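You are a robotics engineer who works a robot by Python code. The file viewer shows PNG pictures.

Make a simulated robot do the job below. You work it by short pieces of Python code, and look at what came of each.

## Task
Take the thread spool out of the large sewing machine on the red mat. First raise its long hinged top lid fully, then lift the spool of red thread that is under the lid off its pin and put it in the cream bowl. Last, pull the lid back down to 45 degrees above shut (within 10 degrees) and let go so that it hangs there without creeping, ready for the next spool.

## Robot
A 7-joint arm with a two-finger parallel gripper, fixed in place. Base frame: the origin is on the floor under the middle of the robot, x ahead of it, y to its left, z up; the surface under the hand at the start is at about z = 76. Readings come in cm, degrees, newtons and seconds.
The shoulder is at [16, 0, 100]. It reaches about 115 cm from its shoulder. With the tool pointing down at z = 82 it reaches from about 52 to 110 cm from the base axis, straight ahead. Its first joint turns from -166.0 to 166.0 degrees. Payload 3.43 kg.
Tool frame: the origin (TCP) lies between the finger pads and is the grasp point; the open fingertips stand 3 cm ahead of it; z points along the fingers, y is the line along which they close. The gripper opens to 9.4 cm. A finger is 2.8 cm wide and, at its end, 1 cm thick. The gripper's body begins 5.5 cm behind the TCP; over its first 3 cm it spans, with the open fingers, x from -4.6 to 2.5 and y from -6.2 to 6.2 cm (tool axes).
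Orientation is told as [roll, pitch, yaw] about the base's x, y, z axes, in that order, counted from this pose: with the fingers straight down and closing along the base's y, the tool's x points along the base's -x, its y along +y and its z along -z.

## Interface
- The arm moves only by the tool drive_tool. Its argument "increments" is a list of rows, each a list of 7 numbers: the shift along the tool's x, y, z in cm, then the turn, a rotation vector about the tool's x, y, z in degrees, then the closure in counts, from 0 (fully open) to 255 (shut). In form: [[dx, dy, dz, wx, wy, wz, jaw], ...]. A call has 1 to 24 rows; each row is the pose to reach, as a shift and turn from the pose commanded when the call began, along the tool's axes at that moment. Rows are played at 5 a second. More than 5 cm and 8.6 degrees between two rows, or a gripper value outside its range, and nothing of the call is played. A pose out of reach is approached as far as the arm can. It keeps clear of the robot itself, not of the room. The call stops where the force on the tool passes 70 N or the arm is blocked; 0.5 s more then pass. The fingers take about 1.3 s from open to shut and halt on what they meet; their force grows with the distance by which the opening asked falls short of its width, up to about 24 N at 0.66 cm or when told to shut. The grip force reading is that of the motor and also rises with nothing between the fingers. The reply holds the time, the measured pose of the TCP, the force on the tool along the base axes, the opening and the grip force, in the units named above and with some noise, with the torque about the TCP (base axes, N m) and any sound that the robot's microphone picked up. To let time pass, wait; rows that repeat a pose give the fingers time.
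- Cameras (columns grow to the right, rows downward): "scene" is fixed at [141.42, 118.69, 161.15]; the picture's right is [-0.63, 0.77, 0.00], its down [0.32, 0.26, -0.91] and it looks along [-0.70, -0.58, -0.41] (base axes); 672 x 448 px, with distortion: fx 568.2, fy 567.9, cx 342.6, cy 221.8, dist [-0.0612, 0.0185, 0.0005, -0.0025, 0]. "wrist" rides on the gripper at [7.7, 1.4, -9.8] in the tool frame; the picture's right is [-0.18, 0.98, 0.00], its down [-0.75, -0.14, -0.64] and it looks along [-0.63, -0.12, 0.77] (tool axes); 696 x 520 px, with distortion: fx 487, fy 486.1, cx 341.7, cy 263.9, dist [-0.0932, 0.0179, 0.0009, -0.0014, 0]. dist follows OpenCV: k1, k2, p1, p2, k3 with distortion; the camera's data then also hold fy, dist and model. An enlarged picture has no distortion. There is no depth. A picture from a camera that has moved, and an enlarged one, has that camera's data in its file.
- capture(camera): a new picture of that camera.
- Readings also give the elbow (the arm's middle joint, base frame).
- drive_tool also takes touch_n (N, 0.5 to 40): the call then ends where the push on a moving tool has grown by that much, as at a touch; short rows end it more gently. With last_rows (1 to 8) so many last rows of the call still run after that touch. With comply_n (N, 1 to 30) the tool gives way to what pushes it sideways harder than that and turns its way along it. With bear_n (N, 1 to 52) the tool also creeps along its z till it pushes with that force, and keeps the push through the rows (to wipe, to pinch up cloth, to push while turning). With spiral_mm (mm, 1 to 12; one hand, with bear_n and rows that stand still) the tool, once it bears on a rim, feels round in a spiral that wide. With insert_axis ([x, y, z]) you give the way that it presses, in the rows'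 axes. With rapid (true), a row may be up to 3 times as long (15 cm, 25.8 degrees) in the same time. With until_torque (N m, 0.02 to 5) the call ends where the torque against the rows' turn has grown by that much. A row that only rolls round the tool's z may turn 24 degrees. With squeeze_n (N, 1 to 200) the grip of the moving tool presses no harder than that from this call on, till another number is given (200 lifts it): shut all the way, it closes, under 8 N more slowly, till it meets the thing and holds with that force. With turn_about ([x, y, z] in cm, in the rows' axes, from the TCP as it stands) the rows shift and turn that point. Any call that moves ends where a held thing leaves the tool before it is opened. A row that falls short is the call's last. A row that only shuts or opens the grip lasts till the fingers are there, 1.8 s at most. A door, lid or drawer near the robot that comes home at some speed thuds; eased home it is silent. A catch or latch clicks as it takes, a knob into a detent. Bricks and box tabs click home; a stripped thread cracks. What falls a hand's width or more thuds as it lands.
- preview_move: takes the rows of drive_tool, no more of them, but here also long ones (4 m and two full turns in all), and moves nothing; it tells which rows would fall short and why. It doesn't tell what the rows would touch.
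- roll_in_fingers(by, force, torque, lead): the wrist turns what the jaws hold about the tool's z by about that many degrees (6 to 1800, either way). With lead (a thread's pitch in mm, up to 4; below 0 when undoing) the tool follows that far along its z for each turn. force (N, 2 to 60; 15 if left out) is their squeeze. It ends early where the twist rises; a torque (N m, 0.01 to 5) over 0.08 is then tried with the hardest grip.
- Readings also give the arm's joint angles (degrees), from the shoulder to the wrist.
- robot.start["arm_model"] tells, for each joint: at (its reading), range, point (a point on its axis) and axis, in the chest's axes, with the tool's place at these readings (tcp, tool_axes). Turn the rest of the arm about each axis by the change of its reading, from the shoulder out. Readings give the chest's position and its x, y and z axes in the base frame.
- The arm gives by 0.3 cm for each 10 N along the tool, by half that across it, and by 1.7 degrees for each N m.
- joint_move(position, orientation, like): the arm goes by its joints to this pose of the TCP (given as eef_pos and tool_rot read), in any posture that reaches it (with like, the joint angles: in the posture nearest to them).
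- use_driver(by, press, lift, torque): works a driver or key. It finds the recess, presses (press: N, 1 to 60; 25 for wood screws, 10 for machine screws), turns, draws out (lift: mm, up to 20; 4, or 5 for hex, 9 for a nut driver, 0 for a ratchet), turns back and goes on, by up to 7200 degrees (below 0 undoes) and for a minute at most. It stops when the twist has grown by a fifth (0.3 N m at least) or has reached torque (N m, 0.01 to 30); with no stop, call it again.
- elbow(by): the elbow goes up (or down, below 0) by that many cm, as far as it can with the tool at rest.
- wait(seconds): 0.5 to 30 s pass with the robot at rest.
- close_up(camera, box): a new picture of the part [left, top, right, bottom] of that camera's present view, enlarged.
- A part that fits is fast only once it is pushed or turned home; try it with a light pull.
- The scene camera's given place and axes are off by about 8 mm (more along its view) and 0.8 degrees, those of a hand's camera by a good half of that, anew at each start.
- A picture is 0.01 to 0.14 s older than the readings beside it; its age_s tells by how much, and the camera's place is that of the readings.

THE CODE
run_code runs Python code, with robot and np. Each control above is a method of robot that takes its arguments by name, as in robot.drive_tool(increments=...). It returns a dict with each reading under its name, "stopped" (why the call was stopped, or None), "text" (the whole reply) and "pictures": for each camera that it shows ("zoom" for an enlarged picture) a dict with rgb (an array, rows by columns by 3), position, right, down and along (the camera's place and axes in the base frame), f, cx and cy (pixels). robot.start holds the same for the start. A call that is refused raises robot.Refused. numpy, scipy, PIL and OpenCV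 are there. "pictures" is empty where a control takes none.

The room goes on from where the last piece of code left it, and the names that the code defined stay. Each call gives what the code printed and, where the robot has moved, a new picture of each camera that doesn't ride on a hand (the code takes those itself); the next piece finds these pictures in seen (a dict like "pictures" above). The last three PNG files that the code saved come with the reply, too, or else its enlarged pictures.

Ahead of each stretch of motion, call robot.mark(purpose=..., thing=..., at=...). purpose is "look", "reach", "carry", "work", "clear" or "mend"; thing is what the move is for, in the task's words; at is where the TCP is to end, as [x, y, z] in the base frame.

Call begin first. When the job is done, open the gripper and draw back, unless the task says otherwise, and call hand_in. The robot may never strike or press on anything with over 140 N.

Request:
begin()

```text
The code runs in /workdir/runs/start0.
clock: 0.0
eef_pos: [59.17, 13.7, 139.32]
tool_rot: [0.0, 0.0, 0.1]
contact_force: [-0.5, -0.5, 0.5]
moment: [0.0, 0.02, -0.02]
finger_gap: 9.38
grip_force: 0.0
joint angles: [-11.3, -2.6, 6.0, 85.1, 0.3, 97.4, 17.4]
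elbow: [17.83, 0.8, 149.65]
chest position: [16.0, -0.06, 99.87]
chest axes: [[1.0, -0.0002, -0.0005], [0.0002, 1.0, 0.0], [0.0005, 0.0, 1.0]]
at 0 s; pictures: scene
```

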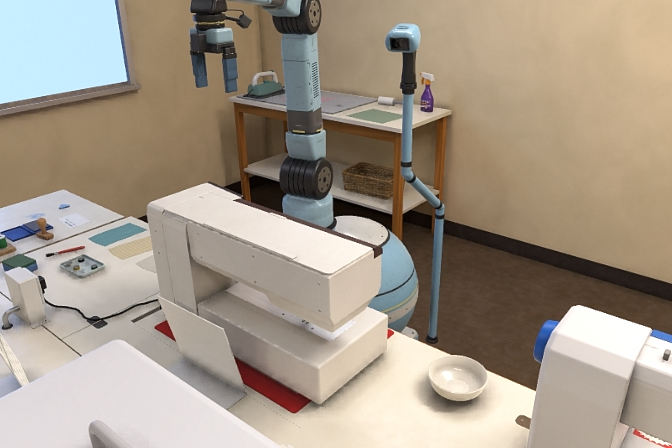

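```python
from PIL import Image
print(robot.start.keys())
print(robot.start['arm_model'])
r=robot.capture(camera="wrist")
print(r['text'])
p=r['pictures']['wrist']; print({k:v for k,v in p.items() if k!='rgb'})
Image.fromarray(p['rgb']).save('w0.png')
W0=p
r=robot.close_up(camera="scene", box=[130,160,410,347])
p=r['pictures']['zoom']; print({k:v for k,v in p.items() if k!='rgb'}, p['rgb'].shape)
Image.fromarray(p['rgb']).save('z0.png')
Z0=p
```

```text
dict_keys(['stopped', 'text', 'clock', 'eef_pos', 'tool_rot', 'contact_force', 'moment', 'finger_gap', 'grip_force', 'joint angles', 'elbow', 'chest position', 'chest axes', 'pictures', 'arm_model'])
{'at': [-11.31, -2.56, 6.04, 85.1, 0.26, 97.44, 17.39], 'range': [[-164.0, 164.0], [-84.0, 118.0], [-147.0, 147.0], [2.0, 147.0], [-164.0, 164.0], [-115.0, 115.0], [-172.0, 172.0]], 'point': [[-0.04, 0.0, -15.85], [-0.05, 0.0, 0.15], [-0.71, -0.13, 15.08], [1.84, 0.84, 50.12], [14.68, 4.88, 56.2], [43.11, 13.78, 60.11], [43.11, 13.78, 53.11]], 'axis': [[0.0005, 0.0, -1.0], [-0.1962, 0.9806, -0.0001], [-0.0442, -0.0088, 0.999], [-0.2981, 0.9545, -0.0048], [0.9463, 0.2962, 0.13], [-0.2987, 0.9544, -0.0002], [0.0006, -0.0001, -1.0]], 'slides': [False, False, False, False, False, False, False], 'tcp': [43.12, 13.77, 39.61], 'tool_axes': [[-1.0, 0.0002, -0.0006], [0.0002, 1.0, -0.0001], [0.0006, -0.0001, -1.0]]}
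taken
{'position': array([ 51.64,  15.13, 149.  ]), 'right': array([0.1851, 0.9827, 0.0012]), 'down': array([ 0.7534, -0.1427,  0.6419]), 'along': array([ 0.631 , -0.118 , -0.7668]), 'f': 487.0, 'cx': 341.7, 'cy': 263.9, 'fy': 486.1, 'dist': array([-0.0932,  0.0179,  0.0009, -0.0014,  0.    ]), 'model': 'radial', 'age_s': 0.047}
{'position': array([141.42, 118.69, 161.15]), 'right': array([-0.6345,  0.7729,  0.    ]), 'down': array([ 0.3187,  0.2616, -0.911 ]), 'along': array([-0.7042, -0.5781, -0.4123]), 'f': 1349.6, 'cx': 509.8, 'cy': 147.9, 'age_s': 0.038} (448, 672, 3)
at 0 s; pictures: w0.png, z0.png
```

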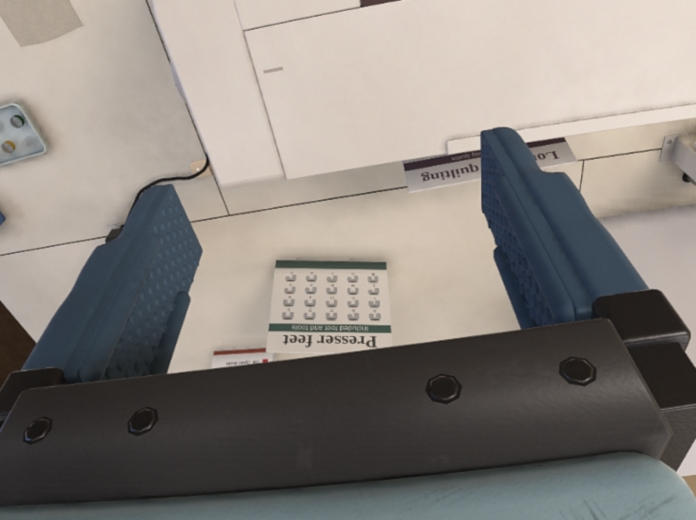

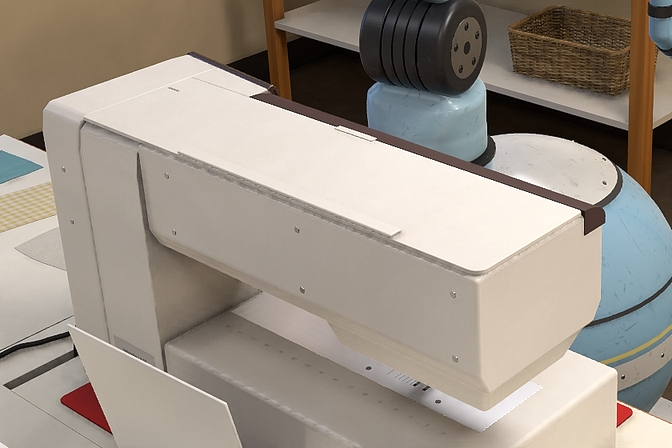

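```python
def zoom(cam,box,name):
    r=robot.close_up(camera=cam, box=box)
    p=r['pictures']['zoom']
    Image.fromarray(p['rgb']).save(name)
    print(name,{k:v for k,v in p.items() if k!='rgb'}, p['rgb'].shape)
    return p
Z1=zoom('scene',[215,180,335,260],'z1.png')
Z2=zoom('scene',[140,170,260,250],'z2.png')
Z3=zoom('scene',[280,215,400,295],'z3.png')
```

```text
z1.png {'position': array([141.42, 118.69, 161.15]), 'right': array([-0.6345,  0.7729,  0.    ]), 'down': array([ 0.3187,  0.2616, -0.911 ]), 'along': array([-0.7042, -0.5781, -0.4123]), 'f': 3172.3, 'cx': 713.8, 'cy': 234.0, 'age_s': 0.038} (448, 672, 3)
z2.png {'position': array([141.42, 118.69, 161.15]), 'right': array([-0.6345,  0.7729,  0.    ]), 'down': array([ 0.3187,  0.2616, -0.911 ]), 'along': array([-0.7042, -0.5781, -0.4123]), 'f': 3153.5, 'cx': 1130.3, 'cy': 290.1, 'age_s': 0.038} (448, 672, 3)
z3.png {'position': array([141.42, 118.69, 161.15]), 'right': array([-0.6345,  0.7729,  0.    ]), 'down': array([ 0.3187,  0.2616, -0.911 ]), 'along': array([-0.7042, -0.5781, -0.4123]), 'f': 3175.6, 'cx': 350.0, 'cy': 38.0, 'age_s': 0.038} (448, 672, 3)
at 0 s; pictures: z1.png, z2.png, z3.png
```

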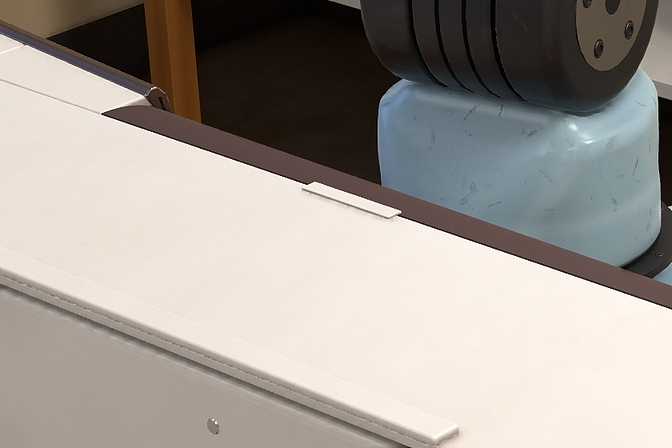

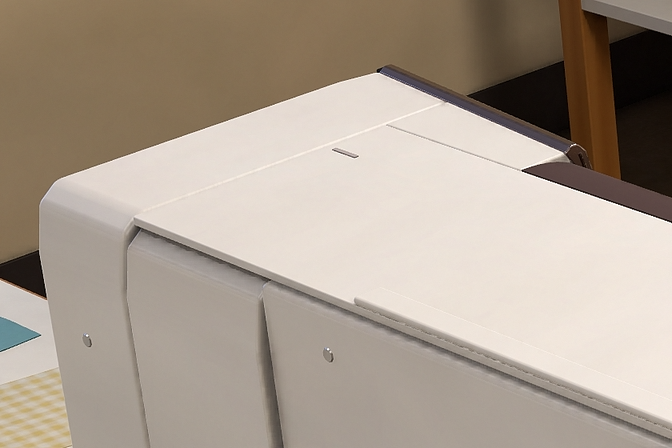

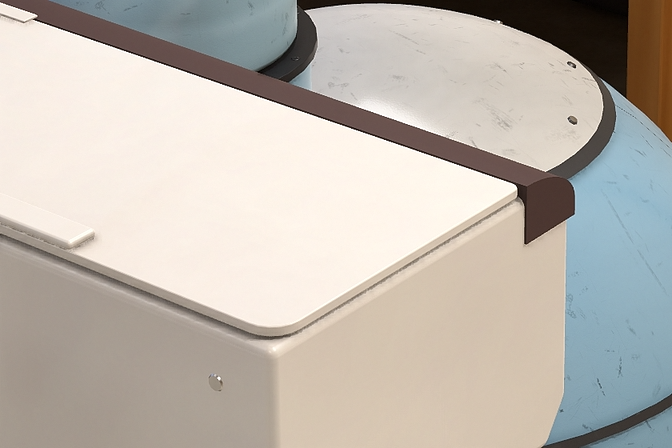

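```python
import cv2
from scipy.spatial.transform import Rotation as Rot
def ray(p,u,v):
    if 'dist' in p and p['dist'] is not None:
        K=np.array([[p['f'],0,p['cx']],[0,p.get('fy',p['f']),p['cy']],[0,0,1]])
        x,y=cv2.undistortPoints(np.array([[[u,v]]],float),K,np.array(p['dist'],float))[0,0]
    else:
        x=(u-p['cx'])/p['f'];y=(v-p['cy'])/p['f']
    d=np.array(p['right'])*x+np.array(p['down'])*y+np.array(p['along'])
    return np.array(p['position'],float),d/np.linalg.norm(d)
def proj(p,X):
    X=np.atleast_2d(np.array(X,float))-p['position']
    c=np.stack([X@p['right'],X@p['down'],X@p['along']],1)
    if 'dist' in p and p['dist'] is not None:
        K=np.array([[p['f'],0,p['cx']],[0,p.get('fy',p['f']),p['cy']],[0,0,1]])
        return cv2.projectPoints(c,np.zeros(3),np.zeros(3),K,np.array(p['dist'],float))[0][:,0]
    return np.stack([c[:,0]/c[:,2]*p['f']+p['cx'],c[:,1]/c[:,2]*p['f']+p['cy']],1)
def tri(*obs):
    A=np.zeros((3,3));b=np.zeros(3);rs=[]
    for p,u,v in obs:
        o,d=ray(p,u,v);M=np.eye(3)-np.outer(d,d);A+=M;b+=M@o;rs.append((o,M))
    X=np.linalg.solve(A,b)
    return X.round(2),[round(float(np.linalg.norm(M@(X-o))),2) for o,M in rs]
def onz(p,u,v,z):
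    o,d=ray(p,u,v);return (o+d*(z-o[2])/d[2]).round(2)
WZ=zoom('wrist',[200,0,480,210],'wz.png')
print(tri((W0,286,179),(Z2,134,219)))
print(tri((W0,243,30),(Z2,387,124)))
print(tri((W0,273,70),(Z2,345,153)))
print(tri((W0,360,6),(Z2,522,171)))
S0=robot.start['pictures']['scene']
Z4=zoom('scene',[380,310,560,430],'z4.png')
```

```text
wz.png {'position': array([ 51.64,  15.13, 149.  ]), 'right': array([0.1851, 0.9827, 0.0012]), 'down': array([ 0.7534, -0.1427,  0.6419]), 'along': array([ 0.631 , -0.118 , -0.7668]), 'f': 1141.7, 'cx': 351.2, 'cy': 643.8, 'age_s': 0.047} (517, 696, 3)
(array([ 72.87,   6.26, 108.59]), [0.81, 0.81])
(array([ 59.29,   6.29, 108.68]), [0.72, 0.72])
(array([ 62.79,   7.76, 108.73]), [0.71, 0.71])
(array([ 59.28,  15.56, 108.64]), [0.74, 0.74])
z4.png {'position': array([141.42, 118.69, 161.15]), 'right': array([-0.6345,  0.7729,  0.    ]), 'down': array([ 0.3187,  0.2616, -0.911 ]), 'along': array([-0.7042, -0.5781, -0.4123]), 'f': 2059.4, 'cx': -133.9, 'cy': -320.5, 'age_s': 0.038} (448, 672, 3)
at 0 s; pictures: wz.png, z4.png
```

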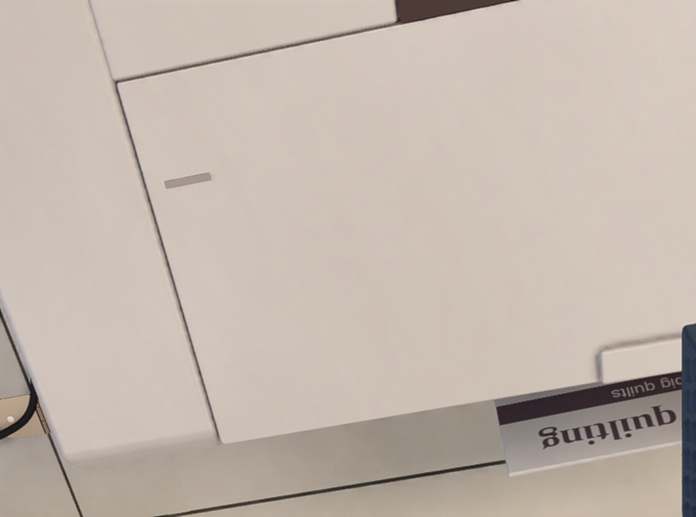

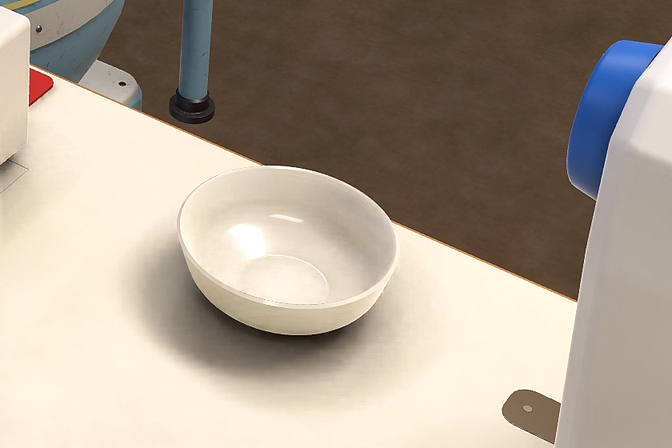

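```python
for z in (108.0,108.65,109.3):
    print('z',z)
    for n,(p,u,v) in dict(backR=(Z2,134,219),frontR=(Z2,387,124),brownR=(Z2,522,171),hingeR=(Z2,355,298),tab1=(Z1,302,188),tab2=(Z1,316,182),tab3=(Z1,401,211),tab4=(Z1,388,217),hingeL1=(Z1,458,427),hingeL2=(Z1,437,438),frontL=(Z3,519,187),backL=(Z3,277,335),brownL=(Z3,530,184),brownL2=(Z3,560,176)).items():
        print(n,onz(p,u,v,z))
    for n,(u,v) in dict(backR=(221,442),frontR=(118,83),brownR=(398,23),h1=(601,350),h2=(604,382)).items():
        print('  w',n,onz(WZ,u,v,z))
for z in (80,81,82):
    print([onz(Z4,u,v,z) for u,v in [(178,225),(398,245),(280,166),(295,308)]])
```

```text
z 108.0
backR [ 72.1    6.33 108.  ]
frontR [ 58.05   5.76 108.  ]
brownR [ 57.9   15.02 108.  ]
hingeR [ 71.24  20.3  108.  ]
tab1 [ 57.99  27.83 108.  ]
tab2 [ 57.17  27.83 108.  ]
tab3 [ 57.06  32.72 108.  ]
tab4 [ 57.83  32.74 108.  ]
hingeL1 [ 69.42  47.72 108.  ]
hingeL2 [ 70.5   47.72 108.  ]
frontL [ 56.97  57.4  108.  ]
backL [ 70.93  57.65 108.  ]
brownL [ 56.52  57.57 108.  ]
brownL2 [ 55.29  58.04 108.  ]
  w backR [ 73.84   5.59 108.  ]
  w frontR [ 60.09   5.71 108.  ]
  w brownR [ 60.05  15.13 108.  ]
  w h1 [ 72.66  21.01 108.  ]
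  w h2 [ 74.04  21.07 108.  ]
z 108.65
backR [ 72.95   7.7  108.65]
frontR [ 59.07   7.14 108.65]
brownR [ 58.92  16.29 108.65]
hingeR [ 72.1   21.5  108.65]
tab1 [ 59.01  28.94 108.65]
tab2 [ 58.2   28.94 108.65]
tab3 [ 58.09  33.77 108.65]
tab4 [ 58.85  33.79 108.65]
hingeL1 [ 70.3   48.59 108.65]
hingeL2 [ 71.36  48.59 108.65]
frontL [ 58.    58.15 108.65]
backL [ 71.79  58.39 108.65]
brownL [ 57.56  58.32 108.65]
brownL2 [ 56.34  58.79 108.65]
  w backR [ 73.49   5.74 108.65]
  w frontR [ 59.96   5.86 108.65]
  w brownR [ 59.92  15.13 108.65]
  w h1 [ 72.32  20.92 108.65]
  w h2 [ 73.69  20.97 108.65]
z 109.3
backR [ 73.8    9.08 109.3 ]
frontR [ 60.09   8.53 109.3 ]
brownR [ 59.94  17.56 109.3 ]
hingeR [ 72.96  22.71 109.3 ]
tab1 [ 60.03  30.06 109.3 ]
tab2 [ 59.23  30.05 109.3 ]
tab3 [ 59.12  34.82 109.3 ]
tab4 [ 59.88  34.84 109.3 ]
hingeL1 [ 71.18  49.46 109.3 ]
hingeL2 [ 72.23  49.46 109.3 ]
frontL [ 59.04  58.9  109.3 ]
backL [ 72.65  59.14 109.3 ]
brownL [ 58.59  59.07 109.3 ]
brownL2 [ 57.39  59.53 109.3 ]
  w backR [ 73.14   5.89 109.3 ]
  w frontR [ 59.82   6.01 109.3 ]
  w brownR [ 59.79  15.13 109.3 ]
  w h1 [ 71.99  20.83 109.3 ]
  w h2 [ 73.33  20.88 109.3 ]
[array([52.54, 70.05, 80.  ]), array([45.8 , 81.13, 80.  ]), array([43.6 , 72.01, 80.  ]), array([54.54, 79.04, 80.  ])]
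[array([53.63, 70.65, 81.  ]), array([46.98, 81.59, 81.  ]), array([44.8 , 72.59, 81.  ]), array([55.61, 79.53, 81.  ])]
[array([54.73, 71.25, 82.  ]), array([48.16, 82.05, 82.  ]), array([46.01, 73.16, 82.  ]), array([56.68, 80.02, 82.  ])]
at 0 s; pictures: none, as the robot has not moved
```

```python
from scipy.spatial.transform import Slerp
R0=np.diag([-1.,1,-1])
def Rm(rpy): return Rot.from_euler('xyz',rpy,degrees=True).as_matrix()@R0
def rpy(R): return Rot.from_matrix(R@R0.T).as_euler('xyz',degrees=True).round(1)
st={'p':np.array(robot.start['eef_pos'],float),'R':Rm(robot.start['tool_rot']),'jaw':0}
def rows_for(poses):
    out=[]
    for p,R,j in poses:
        d=st['R'].T@(np.array(p)-st['p']); w=Rot.from_matrix(st['R'].T@R).as_rotvec(degrees=True)
        out.append([*map(float,d),*map(float,w),float(j)])
    return out
def show(r):
    print({k:r.get(k) for k in ('stopped','clock','eef_pos','tool_rot','contact_force','moment','finger_gap','grip_force','joint angles','elbow')})
    ex=[l for l in r['text'].split('\n') if not l.startswith(('clock','eef_pos','tool_rot','contact_force:','moment','finger_gap','grip_force','joint angles','elbow','chest'))]
    if ex: print(ex)
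def play(poses,**kw):
    r=robot.drive_tool(increments=rows_for(poses),**kw)
    if r['stopped'] or kw.get('comply_n') or kw.get('bear_n'):
        st['p']=np.array(r['eef_pos'],float); st['R']=Rm(r['tool_rot'])
    else:
        st['p']=np.array(poses[-1][0],float); st['R']=poses[-1][1]
    st['jaw']=poses[-1][2]
    show(r); return r
def line(p,R,jaw=None,step=3.5,ang=6.5,n=None,via=None,frm=None):
    p0,Ra,j0=(st['p'],st['R'],st['jaw']) if frm is None else frm
    p=np.array(p,float); jaw=j0 if jaw is None else jaw
    pts=[np.array(p0,float)]+[np.array(v,float) for v in (via or [])]+[p]
    def bez(t):
        q=pts
        while len(q)>1: q=[a*(1-t)+b*t for a,b in zip(q[:-1],q[1:])]
        return q[0]
    ts=np.linspace(0,1,201); P=np.array([bez(t) for t in ts]); s=np.r_[0,np.cumsum(np.linalg.norm(np.diff(P,axis=0),axis=1))]
    a=np.degrees(Rot.from_matrix(Ra.T@R).magnitude())
    if n is None: n=int(max(2,np.ceil(1.3*max(s[-1]/step,a/ang))))
    sl=Slerp([0,1],Rot.from_matrix([Ra,R]))
    def ease(t,k=0.22):
        v=1/(1-k)
        return v*t*t/(2*k) if t<k else (1-v*(1-t)**2/(2*k) if t>1-k else v*(t-k/2))
    out=[]
    for i in range(1,n+1):
        e=min(1,max(0,ease(i/n))); t=np.interp(e*s[-1],s,ts) if s[-1]>1e-6 else e
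        out.append((bez(t),sl(e).as_matrix(),round(j0+(jaw-j0)*e)))
    return out
def prev(poses):
    r=robot.preview_move(increments=rows_for(poses)); print(r['text']); return r
def wcap(name):
    p=robot.capture(camera='wrist')['pictures']['wrist']; Image.fromarray(p['rgb']).save(name); return p
P=line([47,30,114],Rm([0,-35,0]),via=[[48,24,132]])
print(len(P)); prev(P)
for pit in (-60,-75,-90):
    for y in (30,40):
        print(pit,y); prev([(np.array([53,y,106.]),Rm([0,pit,0]),0)])
```

```text
13
every row is in reach
-60 30
every row is in reach
-60 40
every row is in reach
-75 30
every row is in reach
-75 40
every row is in reach
-90 30
would fall short: row 1 (row 1: joint 4 at its end (1 is at the shoulder); short by 3.0 cm and 7.0 degrees; no clear posture reaches the last pose from here; it does with the tool turned by [0.0, 0.0, -15.0] degrees about the base axes)
-90 40
every row is in reach
at 0 s; pictures: scene
```

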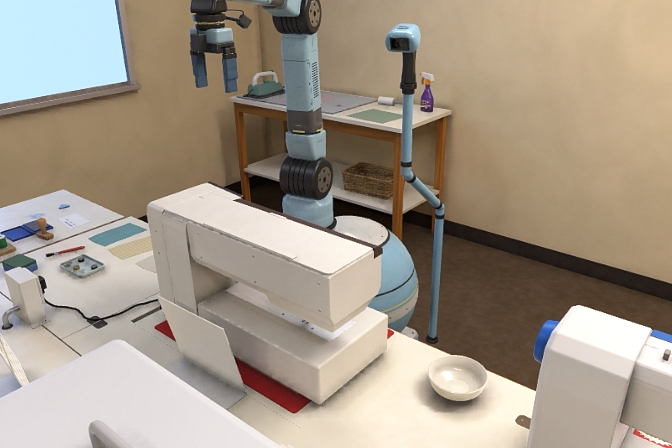

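```python
robot.mark(purpose="reach",thing="top lid of the sewing machine",at=[48,30,114])
P=line([48,30,114],Rm([0,-35,0]),via=[[49,24,132]])
r=play(P)
W1=wcap('w1.png')
```

```text
{'stopped': None, 'clock': 3.6, 'eef_pos': [47.94, 30.12, 114.02], 'tool_rot': [-0.1, -34.9, -0.3], 'contact_force': [-0.4, 0.0, 0.4], 'moment': [-0.01, 0.0, -0.03], 'finger_gap': 9.38, 'grip_force': 0.0, 'joint angles': [-11.7, -12.3, 38.6, 130.0, -29.9, 40.7, 71.1], 'elbow': [8.52, 1.1, 149.35]}
["joints allow a turn about the tool's z of: [130.0, -250.0]"]
at 4 s; pictures: scene, w1.png
```

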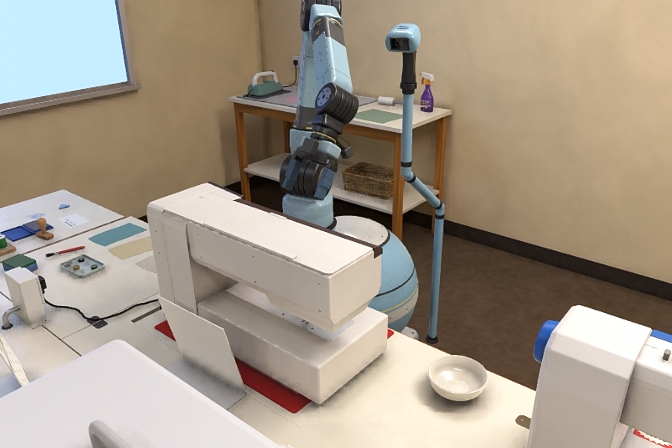

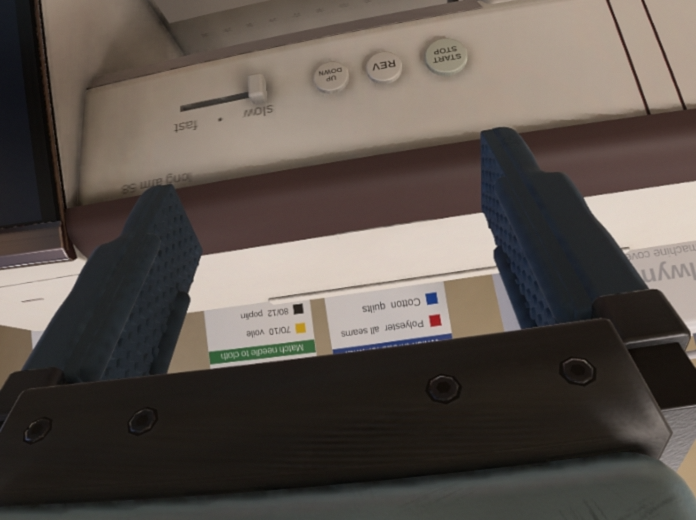

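```python
def zoomr(box,name):
    p=robot.close_up(camera='wrist', box=box)['pictures']['zoom']
    Image.fromarray(p['rgb']).save(name); return p
WA=zoomr([250,130,490,310],'wa.png')
WB=zoomr([0,150,200,300],'wb.png')
WC=zoomr([496,80,696,230],'wc.png')
print(proj(W1,[[58.5,28,108.7],[58.5,33,108.7],[59.5,30,108.6],[73,30,108.6]]))
```

```text
[[322.99624343 216.93764125]
 [423.3897079  201.22091673]
 [364.69976984 215.74526809]
 [384.30421977 275.27285196]]
at 4 s; pictures: wa.png, wb.png, wc.png
```

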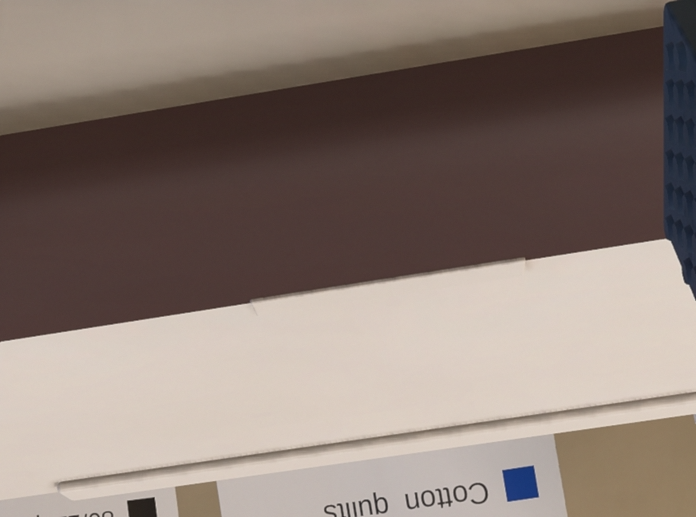

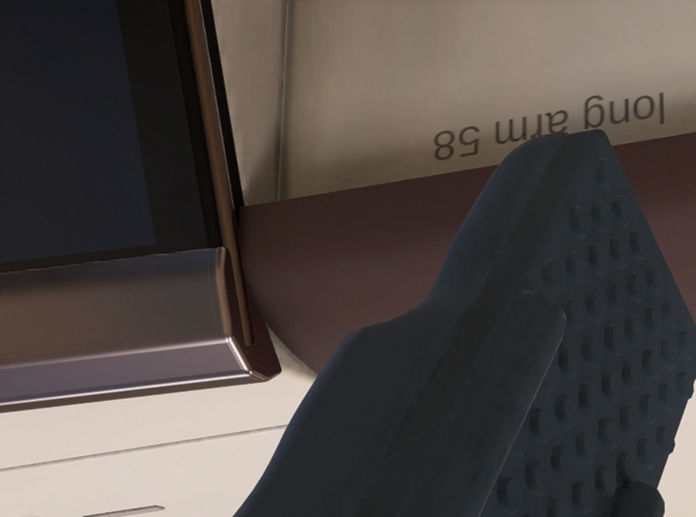

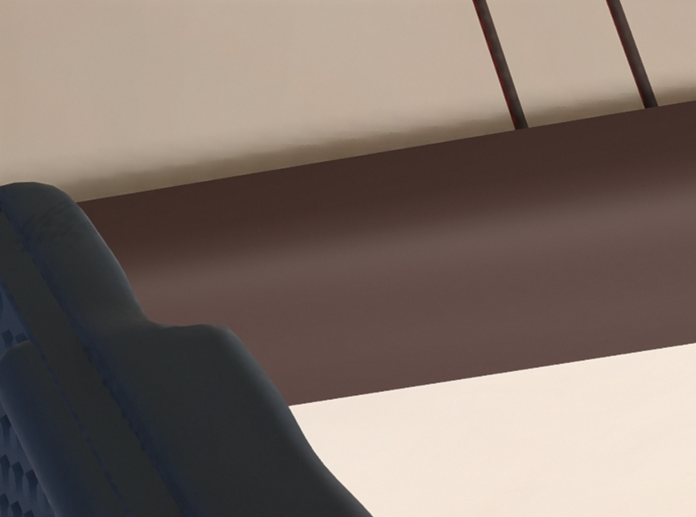

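```python
print(tri((WA,251,299),(Z1,316,182)),tri((WA,525,258),(Z1,401,211)))
print('hinge bar',tri((WA,57,486),(WZ,601,350)))
print('slot',tri((W1,33,300),(W0,273,70)),tri((W1,33,300),(Z2,345,153)))
Z5=zoom('scene',[350,230,410,270],'z5.png')
Z6=zoom('scene',[260,120,380,200],'z6.png')
WD=zoomr([0,240,120,330],'wd.png')
```

```text
(array([ 58.56,  28.89, 109.21]), [0.52, 0.52]) (array([ 58.58,  33.73, 109.23]), [0.56, 0.56])
hinge bar (array([ 71.93,  20.84, 109.46]), [0.04, 0.04])
slot (array([ 63.16,   7.37, 109.34]), [0.01, 0.01]) (array([ 62.42,   8.24, 109.09]), [0.52, 0.52])
z5.png {'position': array([141.42, 118.69, 161.15]), 'right': array([-0.6345,  0.7729,  0.    ]), 'down': array([ 0.3187,  0.2616, -0.911 ]), 'along': array([-0.7042, -0.5781, -0.4123]), 'f': 6337.9, 'cx': -82.0, 'cy': -91.2, 'age_s': 0.025} (448, 672, 3)
z6.png {'position': array([141.42, 118.69, 161.15]), 'right': array([-0.6345,  0.7729,  0.    ]), 'down': array([ 0.3187,  0.2616, -0.911 ]), 'along': array([-0.7042, -0.5781, -0.4123]), 'f': 3169.0, 'cx': 462.0, 'cy': 569.5, 'age_s': 0.025} (448, 672, 3)
at 4 s; pictures: z5.png, z6.png, wd.png
```

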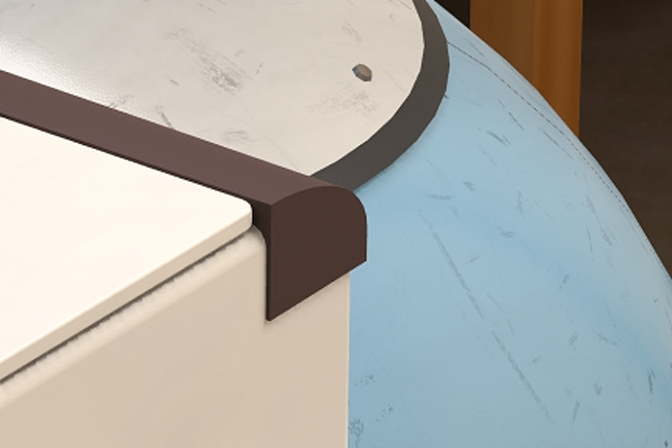

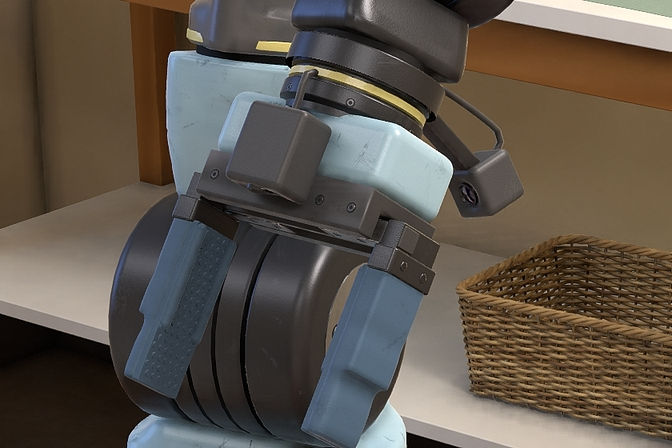

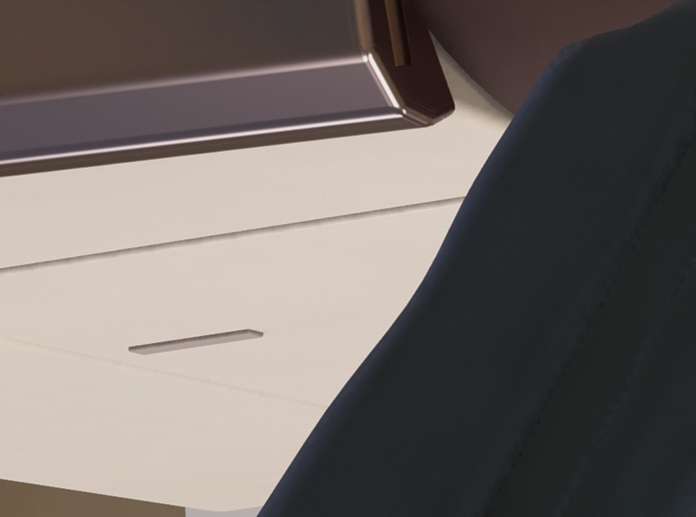

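```python
pm=np.array(r['eef_pos']);Rr=Rm(r['tool_rot'])
tips=np.array([[1.4,-4.69,3],[-1.4,-4.69,3],[1.4,4.69,3],[-1.4,4.69,3]])
T=pm+tips@Rr.T
print(proj(W1,T).round(1)); print(proj(Z6,T).round(1))
WE=zoomr([130,160,250,280],'we.png')
WF=zoomr([440,110,560,230],'wf.png')
WG=zoomr([20,0,340,240],'wg.png')
print(proj(WE,T).round(1),proj(WF,T).round(1))
```

```text
[[180.5 181. ]
 [212.8 252.5]
 [499.3 126.6]
 [498.4 209. ]]
[[165.4 385.9]
 [126.8 366.1]
 [323.1 436.9]
 [285.6 417.2]]
[[ 309.3   93.6]
 [ 450.5  399.8]
 [1674.4 -143. ]
 [1665.8  213.6]] [[-998.3  310.1]
 [-859.7  610.9]
 [ 342.4   77.7]
 [ 334.   428. ]]
at 4 s; pictures: we.png, wf.png, wg.png
```

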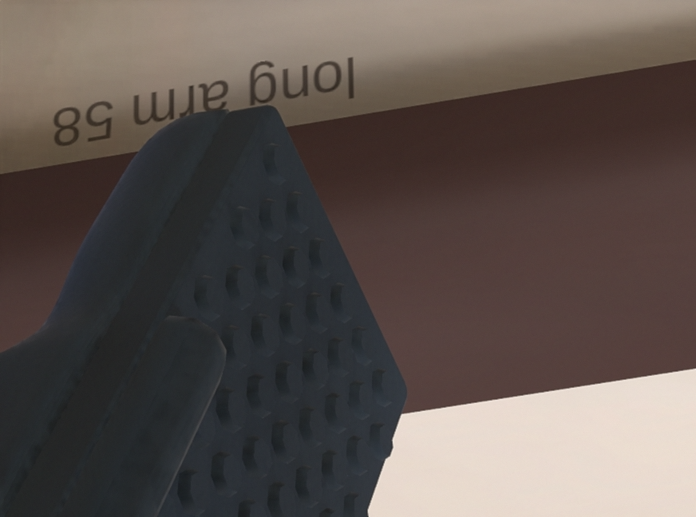

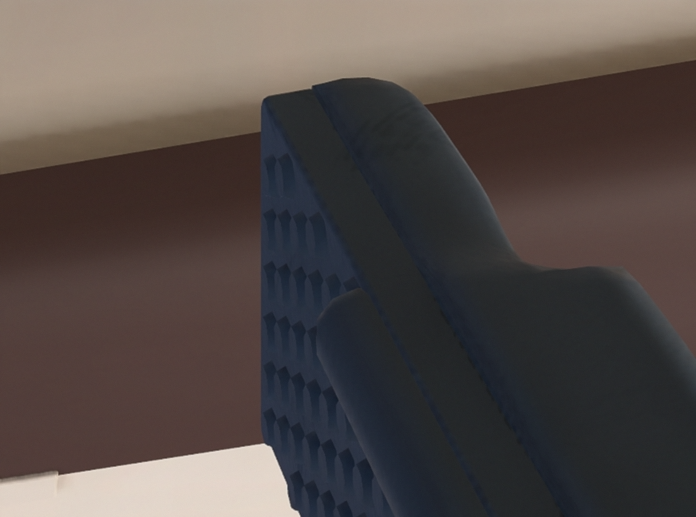

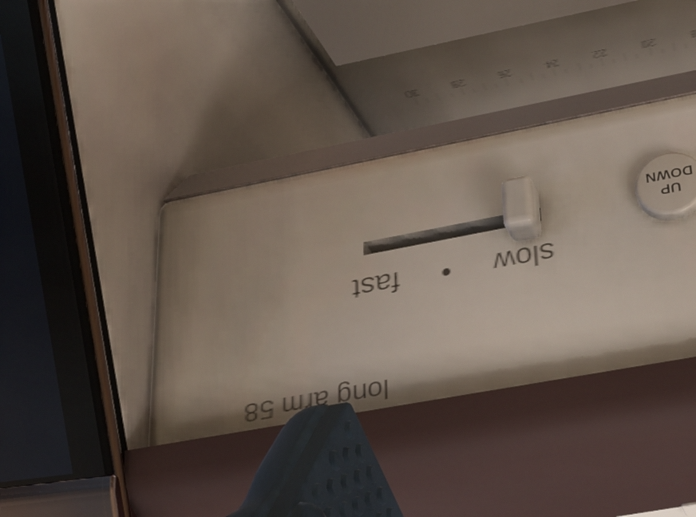

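```python
Z7=zoom('scene',[220,180,265,210],'z7.png')
WH=zoomr([400,200,464,248],'wh.png')
im=Image.fromarray(WZ['rgb']).crop((340,0,500,60)).resize((1280,480),Image.BICUBIC)
a=np.array(im).astype(float); Image.fromarray((255*(a/255)**0.55).astype('uint8')).save('wz2.png')
```

```text
z7.png {'position': array([141.42, 118.69, 161.15]), 'right': array([-0.6345,  0.7729,  0.    ]), 'down': array([ 0.3187,  0.2616, -0.911 ]), 'along': array([-0.7042, -0.5781, -0.4123]), 'f': 8444.6, 'cx': 1825.1, 'cy': 623.1, 'age_s': 0.025} (448, 672, 3)
at 4 s; pictures: z7.png, wh.png, wz2.png
```

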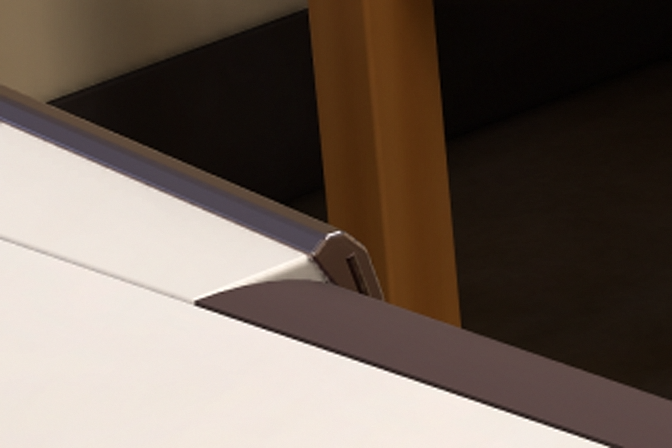

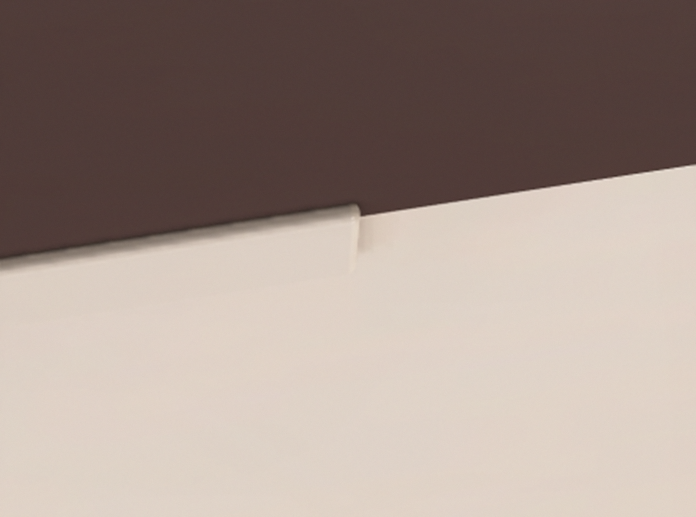

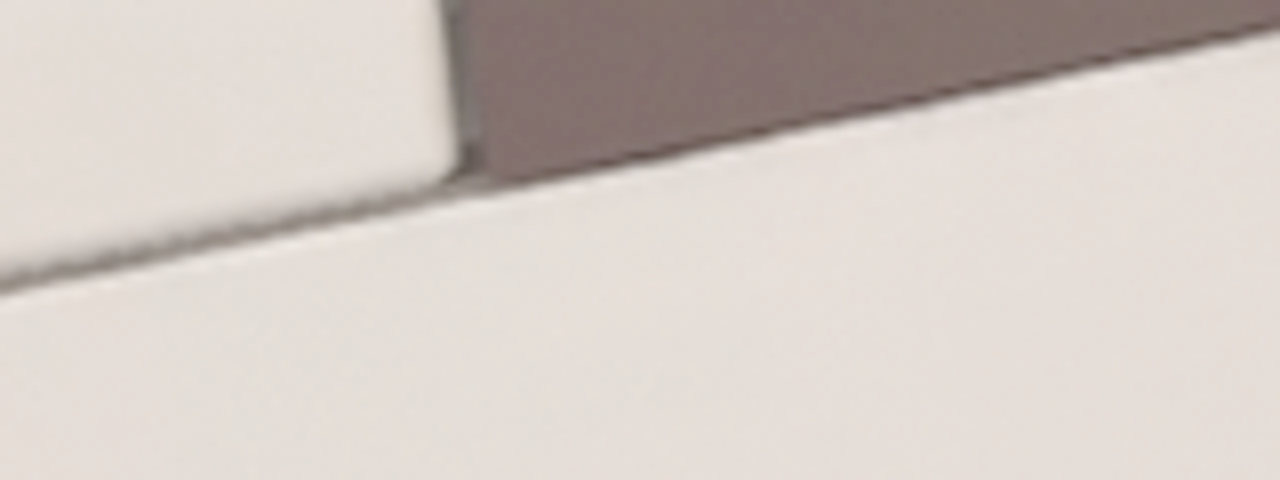

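```python
from scipy.optimize import least_squares
def adj(p,e):
    A=np.stack([p['right'],p['down'],p['along']],1)
    A2=A@Rot.from_rotvec(e[3:],degrees=True).as_matrix()
    q=dict(p); q['position']=np.array(p['position'])+A@e[:3]; q['right'],q['down'],q['along']=A2.T
    return q
def isscene(p): return abs(p['position'][0]-141.42)<0.1
# machine frame: origin on lid top at the white/brown seam, lid's -y end
names=['ox','oy','oz','yaw','D','L','ys','sw','sh','t1','t2','slx','sly','hx','hy','tw','tg','tz']
x0=np.r_[np.zeros(12),[59.8,6,109.3,1,13.5,53,9.2,3,2.4,22.3,27.2,3.4,1.4,12.2,14.8,1.25,4.69,3.0]]
pose1=(pm.copy(),Rr.copy())
def M(g,x,y,z):
    c,s=np.cos(np.radians(g['yaw'])),np.sin(np.radians(g['yaw']))
    return np.array([g['ox']+c*x-s*y,g['oy']+s*x+c*y,g['oz']+z])
def resid(x,verbose=False):
    es,ew=x[:6],x[6:12]; g=dict(zip(names,x[12:])); out=[]
    def ob(p,u,v,X,s=0.06):
        q=adj(p,es if isscene(p) else ew); dist=np.linalg.norm(X-q['position'])
        e=(proj(q,X)[0]-[u,v])/q['f']*dist
        if verbose: print(u,v,e.round(2))
        out.extend(e/s)
    def ln(p,u,v,Xa,Xb,s=0.05):
        q=adj(p,es if isscene(p) else ew); o,d=ray(q,u,v); n=np.cross(d,Xb-Xa); n/=np.linalg.norm(n)
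        e=n@(Xa-o); out.append(e/s)
        if verbose: print('ln',u,v,round(e,2))
    m=lambda *a:M(g,*a)
    ob(WZ,221,443,m(g['D'],0,0),.1); ob(Z2,133,218,m(g['D'],0,0),.1)
    ob(WZ,118,83,m(0,0,0),.1); ob(Z2,386,124,m(0,0,0),.1)
    ob(WZ,400,23,m(0,g['ys'],0.05),.1); ob(Z7,195,299,m(0,g['ys'],0.05))
    ob(WZ,188,180.5,m(g['slx'],g['sly'],0.05),.1); ob(Z2,345,152.5,m(g['slx'],g['sly'],0.05)); ob(WD,196,343,m(g['slx'],g['sly'],0.05))
    ob(WA,251,303,m(0,g['t1'],0.15)); ob(Z1,316,182,m(0,g['t1'],0.15))
    ob(WA,525,262,m(0,g['t2'],0.15)); ob(Z1,401,211,m(0,g['t2'],0.15))
    ob(Z5,271,204,m(0,g['L'],0.05)); ob(Z5,270,320,m(0,g['L'],-g['sh'])); ob(Z5,367,260,m(-g['sw'],g['L'],-g['sh']))
    ob(WZ,602,351,m(g['hx'],g['hy'],0.3),.1); ob(WA,57,490,m(g['hx'],g['hy'],0.3),.1)
    for p,u,v in [(WA,0,135),(WA,662,27),(WC,696,100),(WB,245,207)]: ln(p,u,v,m(-g['sw'],0,-g['sh']),m(-g['sw'],50,-g['sh']))
    for p,u,v in [(WA,0,341),(WA,668,239),(WC,696,342)]: ln(p,u,v,m(0,0,0.05),m(0,50,0.05))
    tp=lambda a,b:pose1[0]+pose1[1]@np.array([a*g['tw'],b*g['tg'],g['tz']])
    ob(WE,276,104,tp(1,-1));ob(WE,409,394,tp(-1,-1));ob(WF,262,96,tp(1,1));ob(WF,262,440,tp(-1,1))
    ob(Z6,176,397,tp(1,-1),.15);ob(Z6,135,378,tp(-1,-1),.15)
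    out.extend(es/[.5,.5,.8,.5,.5,.5]); out.extend(ew/[.3,.3,.45,.3,.3,.3])
    out.extend([(g['tg']-4.69)/.1,(g['tz']-3)/.15,(g['tw']-1.35)/.1])
    return np.array(out)
sol=least_squares(resid,x0); resid(sol.x,True)
ES,EW=sol.x[:6],sol.x[6:12]; G=dict(zip(names,sol.x[12:]))
sd=np.sqrt(np.diag(np.linalg.inv(sol.jac.T@sol.jac)))
print(ES.round(2),EW.round(2)); print({k:(round(v,2),round(s,2)) for (k,v),s in zip(G.items(),sd[12:])})
C=lambda p:adj(p,ES if isscene(p) else EW)
for y in (25,35,45): print(M(G,-G['sw'],y,-G['sh']).round(2),M(G,G['D'],y,0).round(2))
def toM(X):
    c,s=np.cos(np.radians(G['yaw'])),np.sin(np.radians(G['yaw'])); d=np.array(X)-[G['ox'],G['oy'],G['oz']]
    return np.array([c*d[0]+s*d[1],-s*d[0]+c*d[1],d[2]])
def onM(p,u,v,ax,val):
    o,d=ray(C(p),u,v); a=toM(o); b=toM(o+d)-a
    return (a+b*(val-a[ax])/b[ax]).round(2)
print('body edge',onM(Z5,350,300,1,G['L']-0.15),onM(Z5,350,300,1,G['L']-0.5))
for n,(u,v) in dict(start=(446,55),rev=(385,66),ud=(331,75),slider=(258,88),slot1=(645,116),slot2=(683,110)).items(): print(n,onM(W1,u,v,0,-2.6))
```

```text
221 443 [0.05 0.05]
133 218 [ 0.04 -0.08]
118 83 [-0.07 -0.1 ]
386 124 [ 0.02 -0.01]
400 23 [-0.01 -0.05]
195 299 [ 0.   -0.01]
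188 180.5 [0.02 0.05]
345 152.5 [-0.01  0.01]
196 343 [-0.01 -0.09]
251 303 [0.04 0.05]
316 182 [-0.05  0.02]
525 262 [0.   0.05]
401 211 [-0.    0.03]
271 204 [-0.01 -0.05]
270 320 [-0.01  0.04]
367 260 [ 0.02 -0.01]
602 351 [ 0.01 -0.01]
57 490 [-0.    0.03]
ln 0 135 0.04
ln 662 27 -0.03
ln 696 100 -0.07
ln 245 207 0.08
ln 0 341 -0.04
ln 668 239 -0.02
ln 696 342 0.04
276 104 [-0.02 -0.02]
409 394 [0.01 0.04]
262 96 [0.   0.04]
262 440 [-0.01 -0.03]
176 397 [0.05 0.01]
135 378 [ 0.14 -0.  ]
[-0.28 -0.09 -0.    0.04 -0.18  0.78] [ 0.31  0.06 -0.49  0.51  0.42 -0.24]
{'ox': (np.float64(59.33), np.float64(0.12)), 'oy': (np.float64(6.49), np.float64(0.12)), 'oz': (np.float64(109.27), np.float64(0.09)), 'yaw': (np.float64(0.3), np.float64(0.23)), 'D': (np.float64(13.57), np.float64(0.1)), 'L': (np.float64(51.9), np.float64(0.2)), 'ys': (np.float64(9.29), np.float64(0.09)), 'sw': (np.float64(3.1), np.float64(0.08)), 'sh': (np.float64(2.41), np.float64(0.05)), 't1': (np.float64(22.53), np.float64(0.1)), 't2': (np.float64(27.46), np.float64(0.11)), 'slx': (np.float64(3.5), np.float64(0.06)), 'sly': (np.float64(1.45), np.float64(0.08)), 'hx': (np.float64(12.2), np.float64(0.11)), 'hy': (np.float64(15.01), np.float64(0.1)), 'tw': (np.float64(1.4), np.float64(0.03)), 'tg': (np.float64(4.75), np.float64(0.05)), 'tz': (np.float64(3.17), np.float64(0.12))}
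[ 56.1   31.48 106.86] [ 72.77  31.56 109.27]
[ 56.05  41.48 106.86] [ 72.72  41.56 109.27]
[ 56.    51.48 106.86] [ 72.67  51.56 109.27]
body edge [-2.75 51.75 -3.15] [-3.25 51.4  -3.47]
start [-2.6  29.33 -7.64]
rev [-2.6  26.23 -7.61]
ud [-2.6  23.44 -7.67]
slider [-2.6  19.54 -7.74]
slot1 [-2.6  37.77 -2.57]
slot2 [-2.6  39.58 -2.6 ]
at 4 s; pictures: none, as the robot has not moved
```

```python
for yy in (9.0,9.15,9.3):
    print(yy,onM(WB,283,198,1,yy),onM(WB,290,0,1,yy),onM(WG,163,207,1,yy),onM(WB,245,207,1,yy))
for u,v in [(645,116),(607,0),(683,110),(644,0)]: print(onM(W1,u,v,0,-2.0),onM(W1,u,v,0,-3.0))
def zg(box,name,g=0.6):
    p=robot.close_up(camera='wrist', box=box)['pictures']['zoom']
    a=p['rgb'].astype(float); Image.fromarray((255*(a/255)**g).astype('uint8')).save(name); return p
WI=zg([40,170,140,245],'wi.png')
WJ=zg([610,75,696,140],'wj.png')
Z8=zoom('scene',[310,240,430,350],'z8.png')
```

```text
9.0 [-2.19  9.   -3.03] [-2.28  9.   -6.61] [ -2.24   9.   -10.3 ] [-3.03  9.   -2.54]
9.15 [-2.39  9.15 -2.93] [-2.47  9.15 -6.47] [ -2.44   9.15 -10.13] [-3.21  9.15 -2.44]
9.3 [-2.58  9.3  -2.82] [-2.66  9.3  -6.33] [-2.63  9.3  -9.96] [-3.4   9.3  -2.34]
[-2.   38.12 -2.88] [-3.   37.53 -2.36]
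[-2.   38.29 -9.95] [-3.  37.7 -9.1]
[-2.   39.98 -2.92] [-3.   39.31 -2.39]
[-2.   40.15 -9.61] [-3.   39.47 -8.77]
z8.png {'position': array([141.42, 118.69, 161.15]), 'right': array([-0.6345,  0.7729,  0.    ]), 'down': array([ 0.3187,  0.2616, -0.911 ]), 'along': array([-0.7042, -0.5781, -0.4123]), 'f': 2299.0, 'cx': 223.8, 'cy': -73.7, 'age_s': 0.025} (448, 672, 3)
at 4 s; pictures: wi.png, wj.png, z8.png
```

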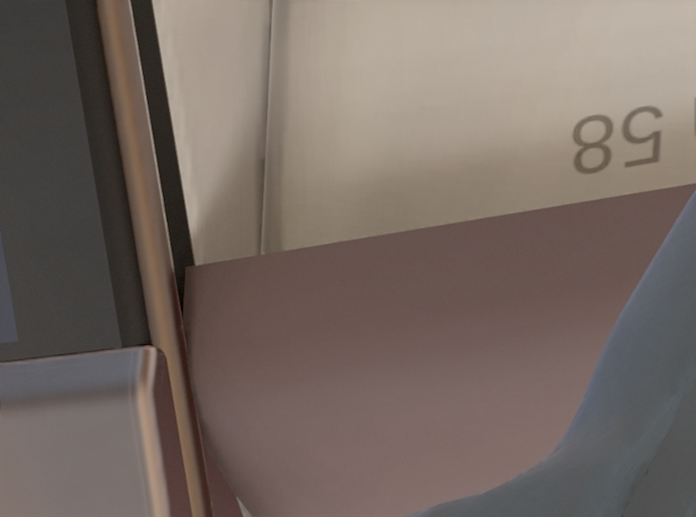

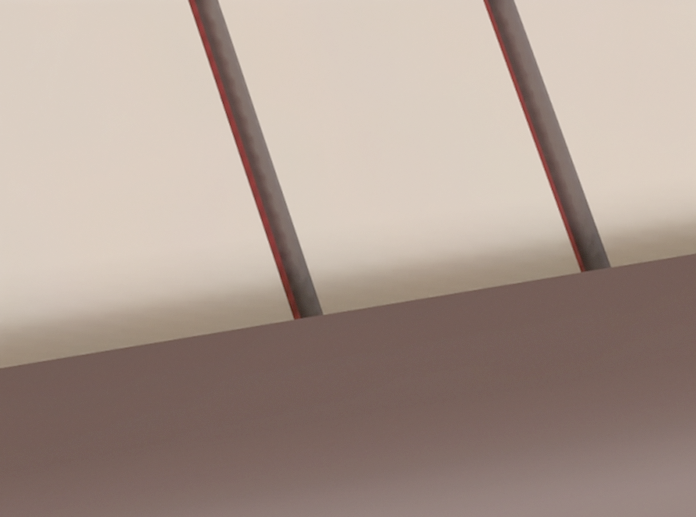

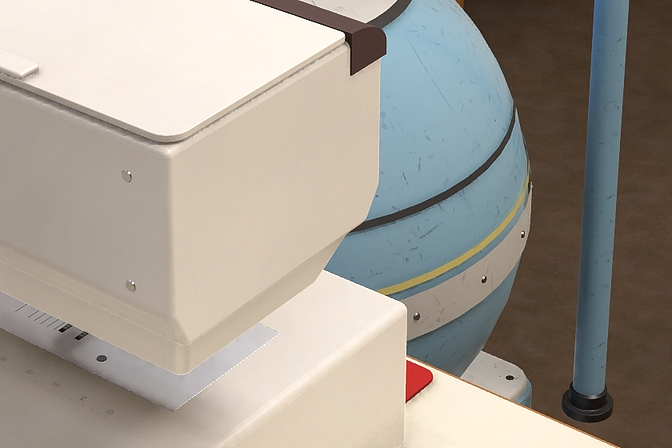

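```python
print('table edge',onz(C(Z4),28,65,76),onz(C(Z4),578,302,76))
print('foot',[onz(C(Z8),587,412,z) for z in (0,30,76)],'plate',[onz(C(Z8),510,378,z) for z in (0,10,20,30)])
Rl=Rm([0,-93,0])
P=line([50.5,40.5,104.3],Rl,jaw=255,via=[[47,38,108]])
print(len(P)); prev(P)
```

```text
table edge [40.61 49.36 76.  ] [40.28 89.24 76.  ]
foot [array([-53.41,  10.66,   0.  ]), array([-17.13,  30.72,  30.  ]), array([38.5 , 61.47, 76.  ])] plate [array([-5.355e+01,  5.000e-02,  0.000e+00]), array([-41.45,   7.4 ,  10.  ]), array([-29.35,  14.74,  20.  ]), array([-17.25,  22.08,  30.  ])]
12
every row is in reach
at 4 s; pictures: scene
```

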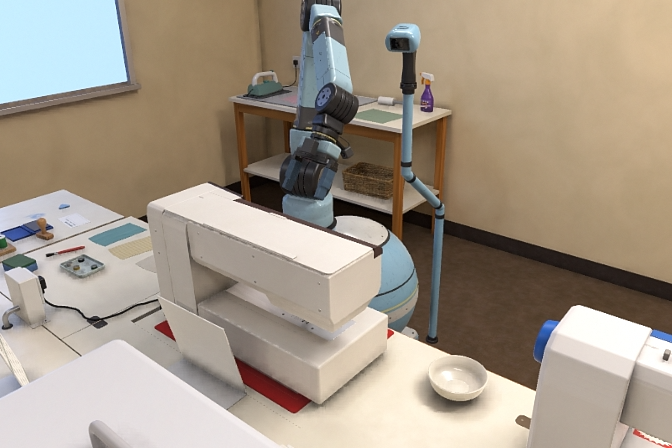

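```python
robot.mark(purpose="reach",thing="front lip of the top lid",at=[50.5,40.5,104.3])
r=play(P)
W2=wcap('w2.png')
Z9=zoom('scene',[260,170,380,250],'z9.png')
```

```text
{'stopped': None, 'clock': 6.4, 'eef_pos': [50.6, 40.62, 104.47], 'tool_rot': [-175.8, -87.0, 175.7], 'contact_force': [0.0, -0.6, 0.6], 'moment': [-0.02, 0.0, 0.03], 'finger_gap': 0.0, 'grip_force': 17.9, 'joint angles': [-32.2, 31.9, 45.2, 136.4, -115.6, 106.4, 153.3], 'elbow': [38.73, 18.09, 140.55]}
["joints allow a turn about the tool's z of: [20.0, -330.0]"]
z9.png {'position': array([141.42, 118.69, 161.15]), 'right': array([-0.6345,  0.7729,  0.    ]), 'down': array([ 0.3187,  0.2616, -0.911 ]), 'along': array([-0.7042, -0.5781, -0.4123]), 'f': 3177.8, 'cx': 462.4, 'cy': 290.1, 'age_s': 0.019} (448, 672, 3)
at 6 s; pictures: scene, w2.png, z9.png
```

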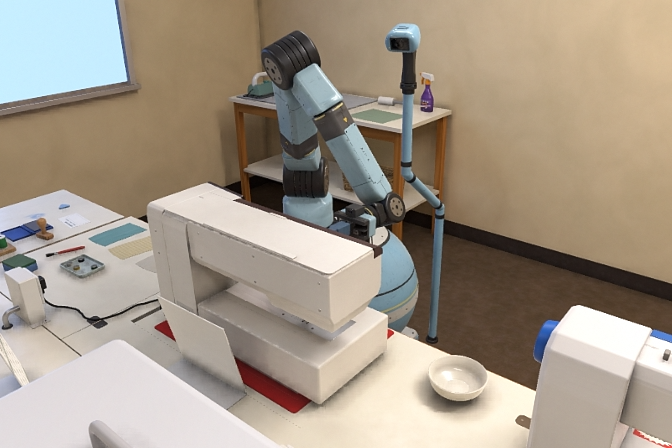

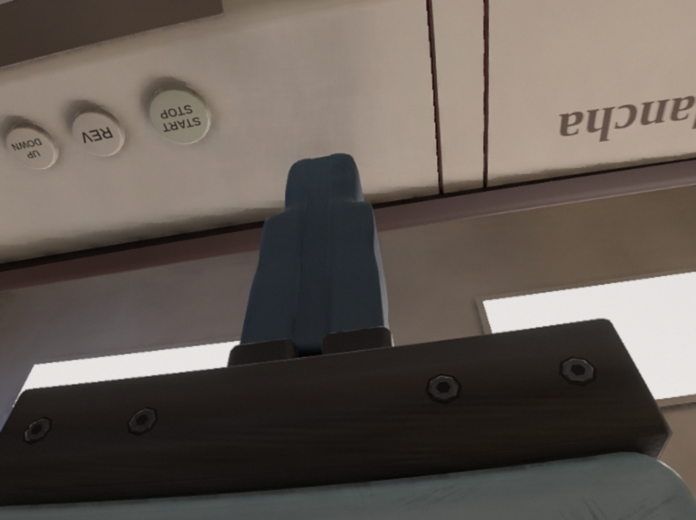

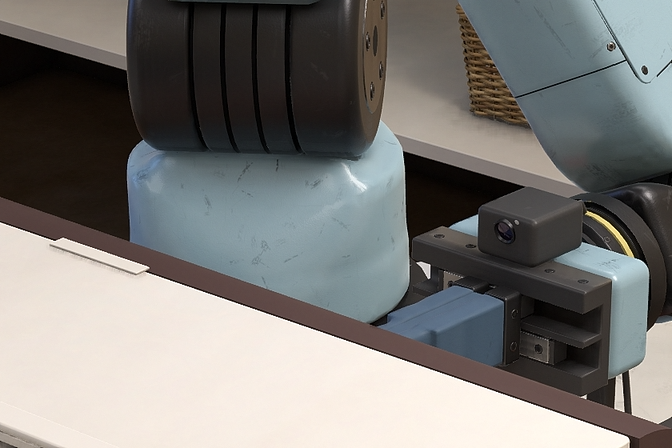

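```python
WK=zg([400,150,520,240],'wk.png')
WL=zg([0,70,240,290],'wl.png')
print('start',tri((C(W1),446,55),(C(W2),180,118)),'rev',tri((C(W1),385,66),(C(W2),97,135)))
```

```text
start (array([ 56.08,  35.78, 102.07]), [0.08, 0.08]) rev (array([ 56.08,  32.73, 102.09]), [0.05, 0.05])
at 6 s; pictures: wk.png, wl.png
```

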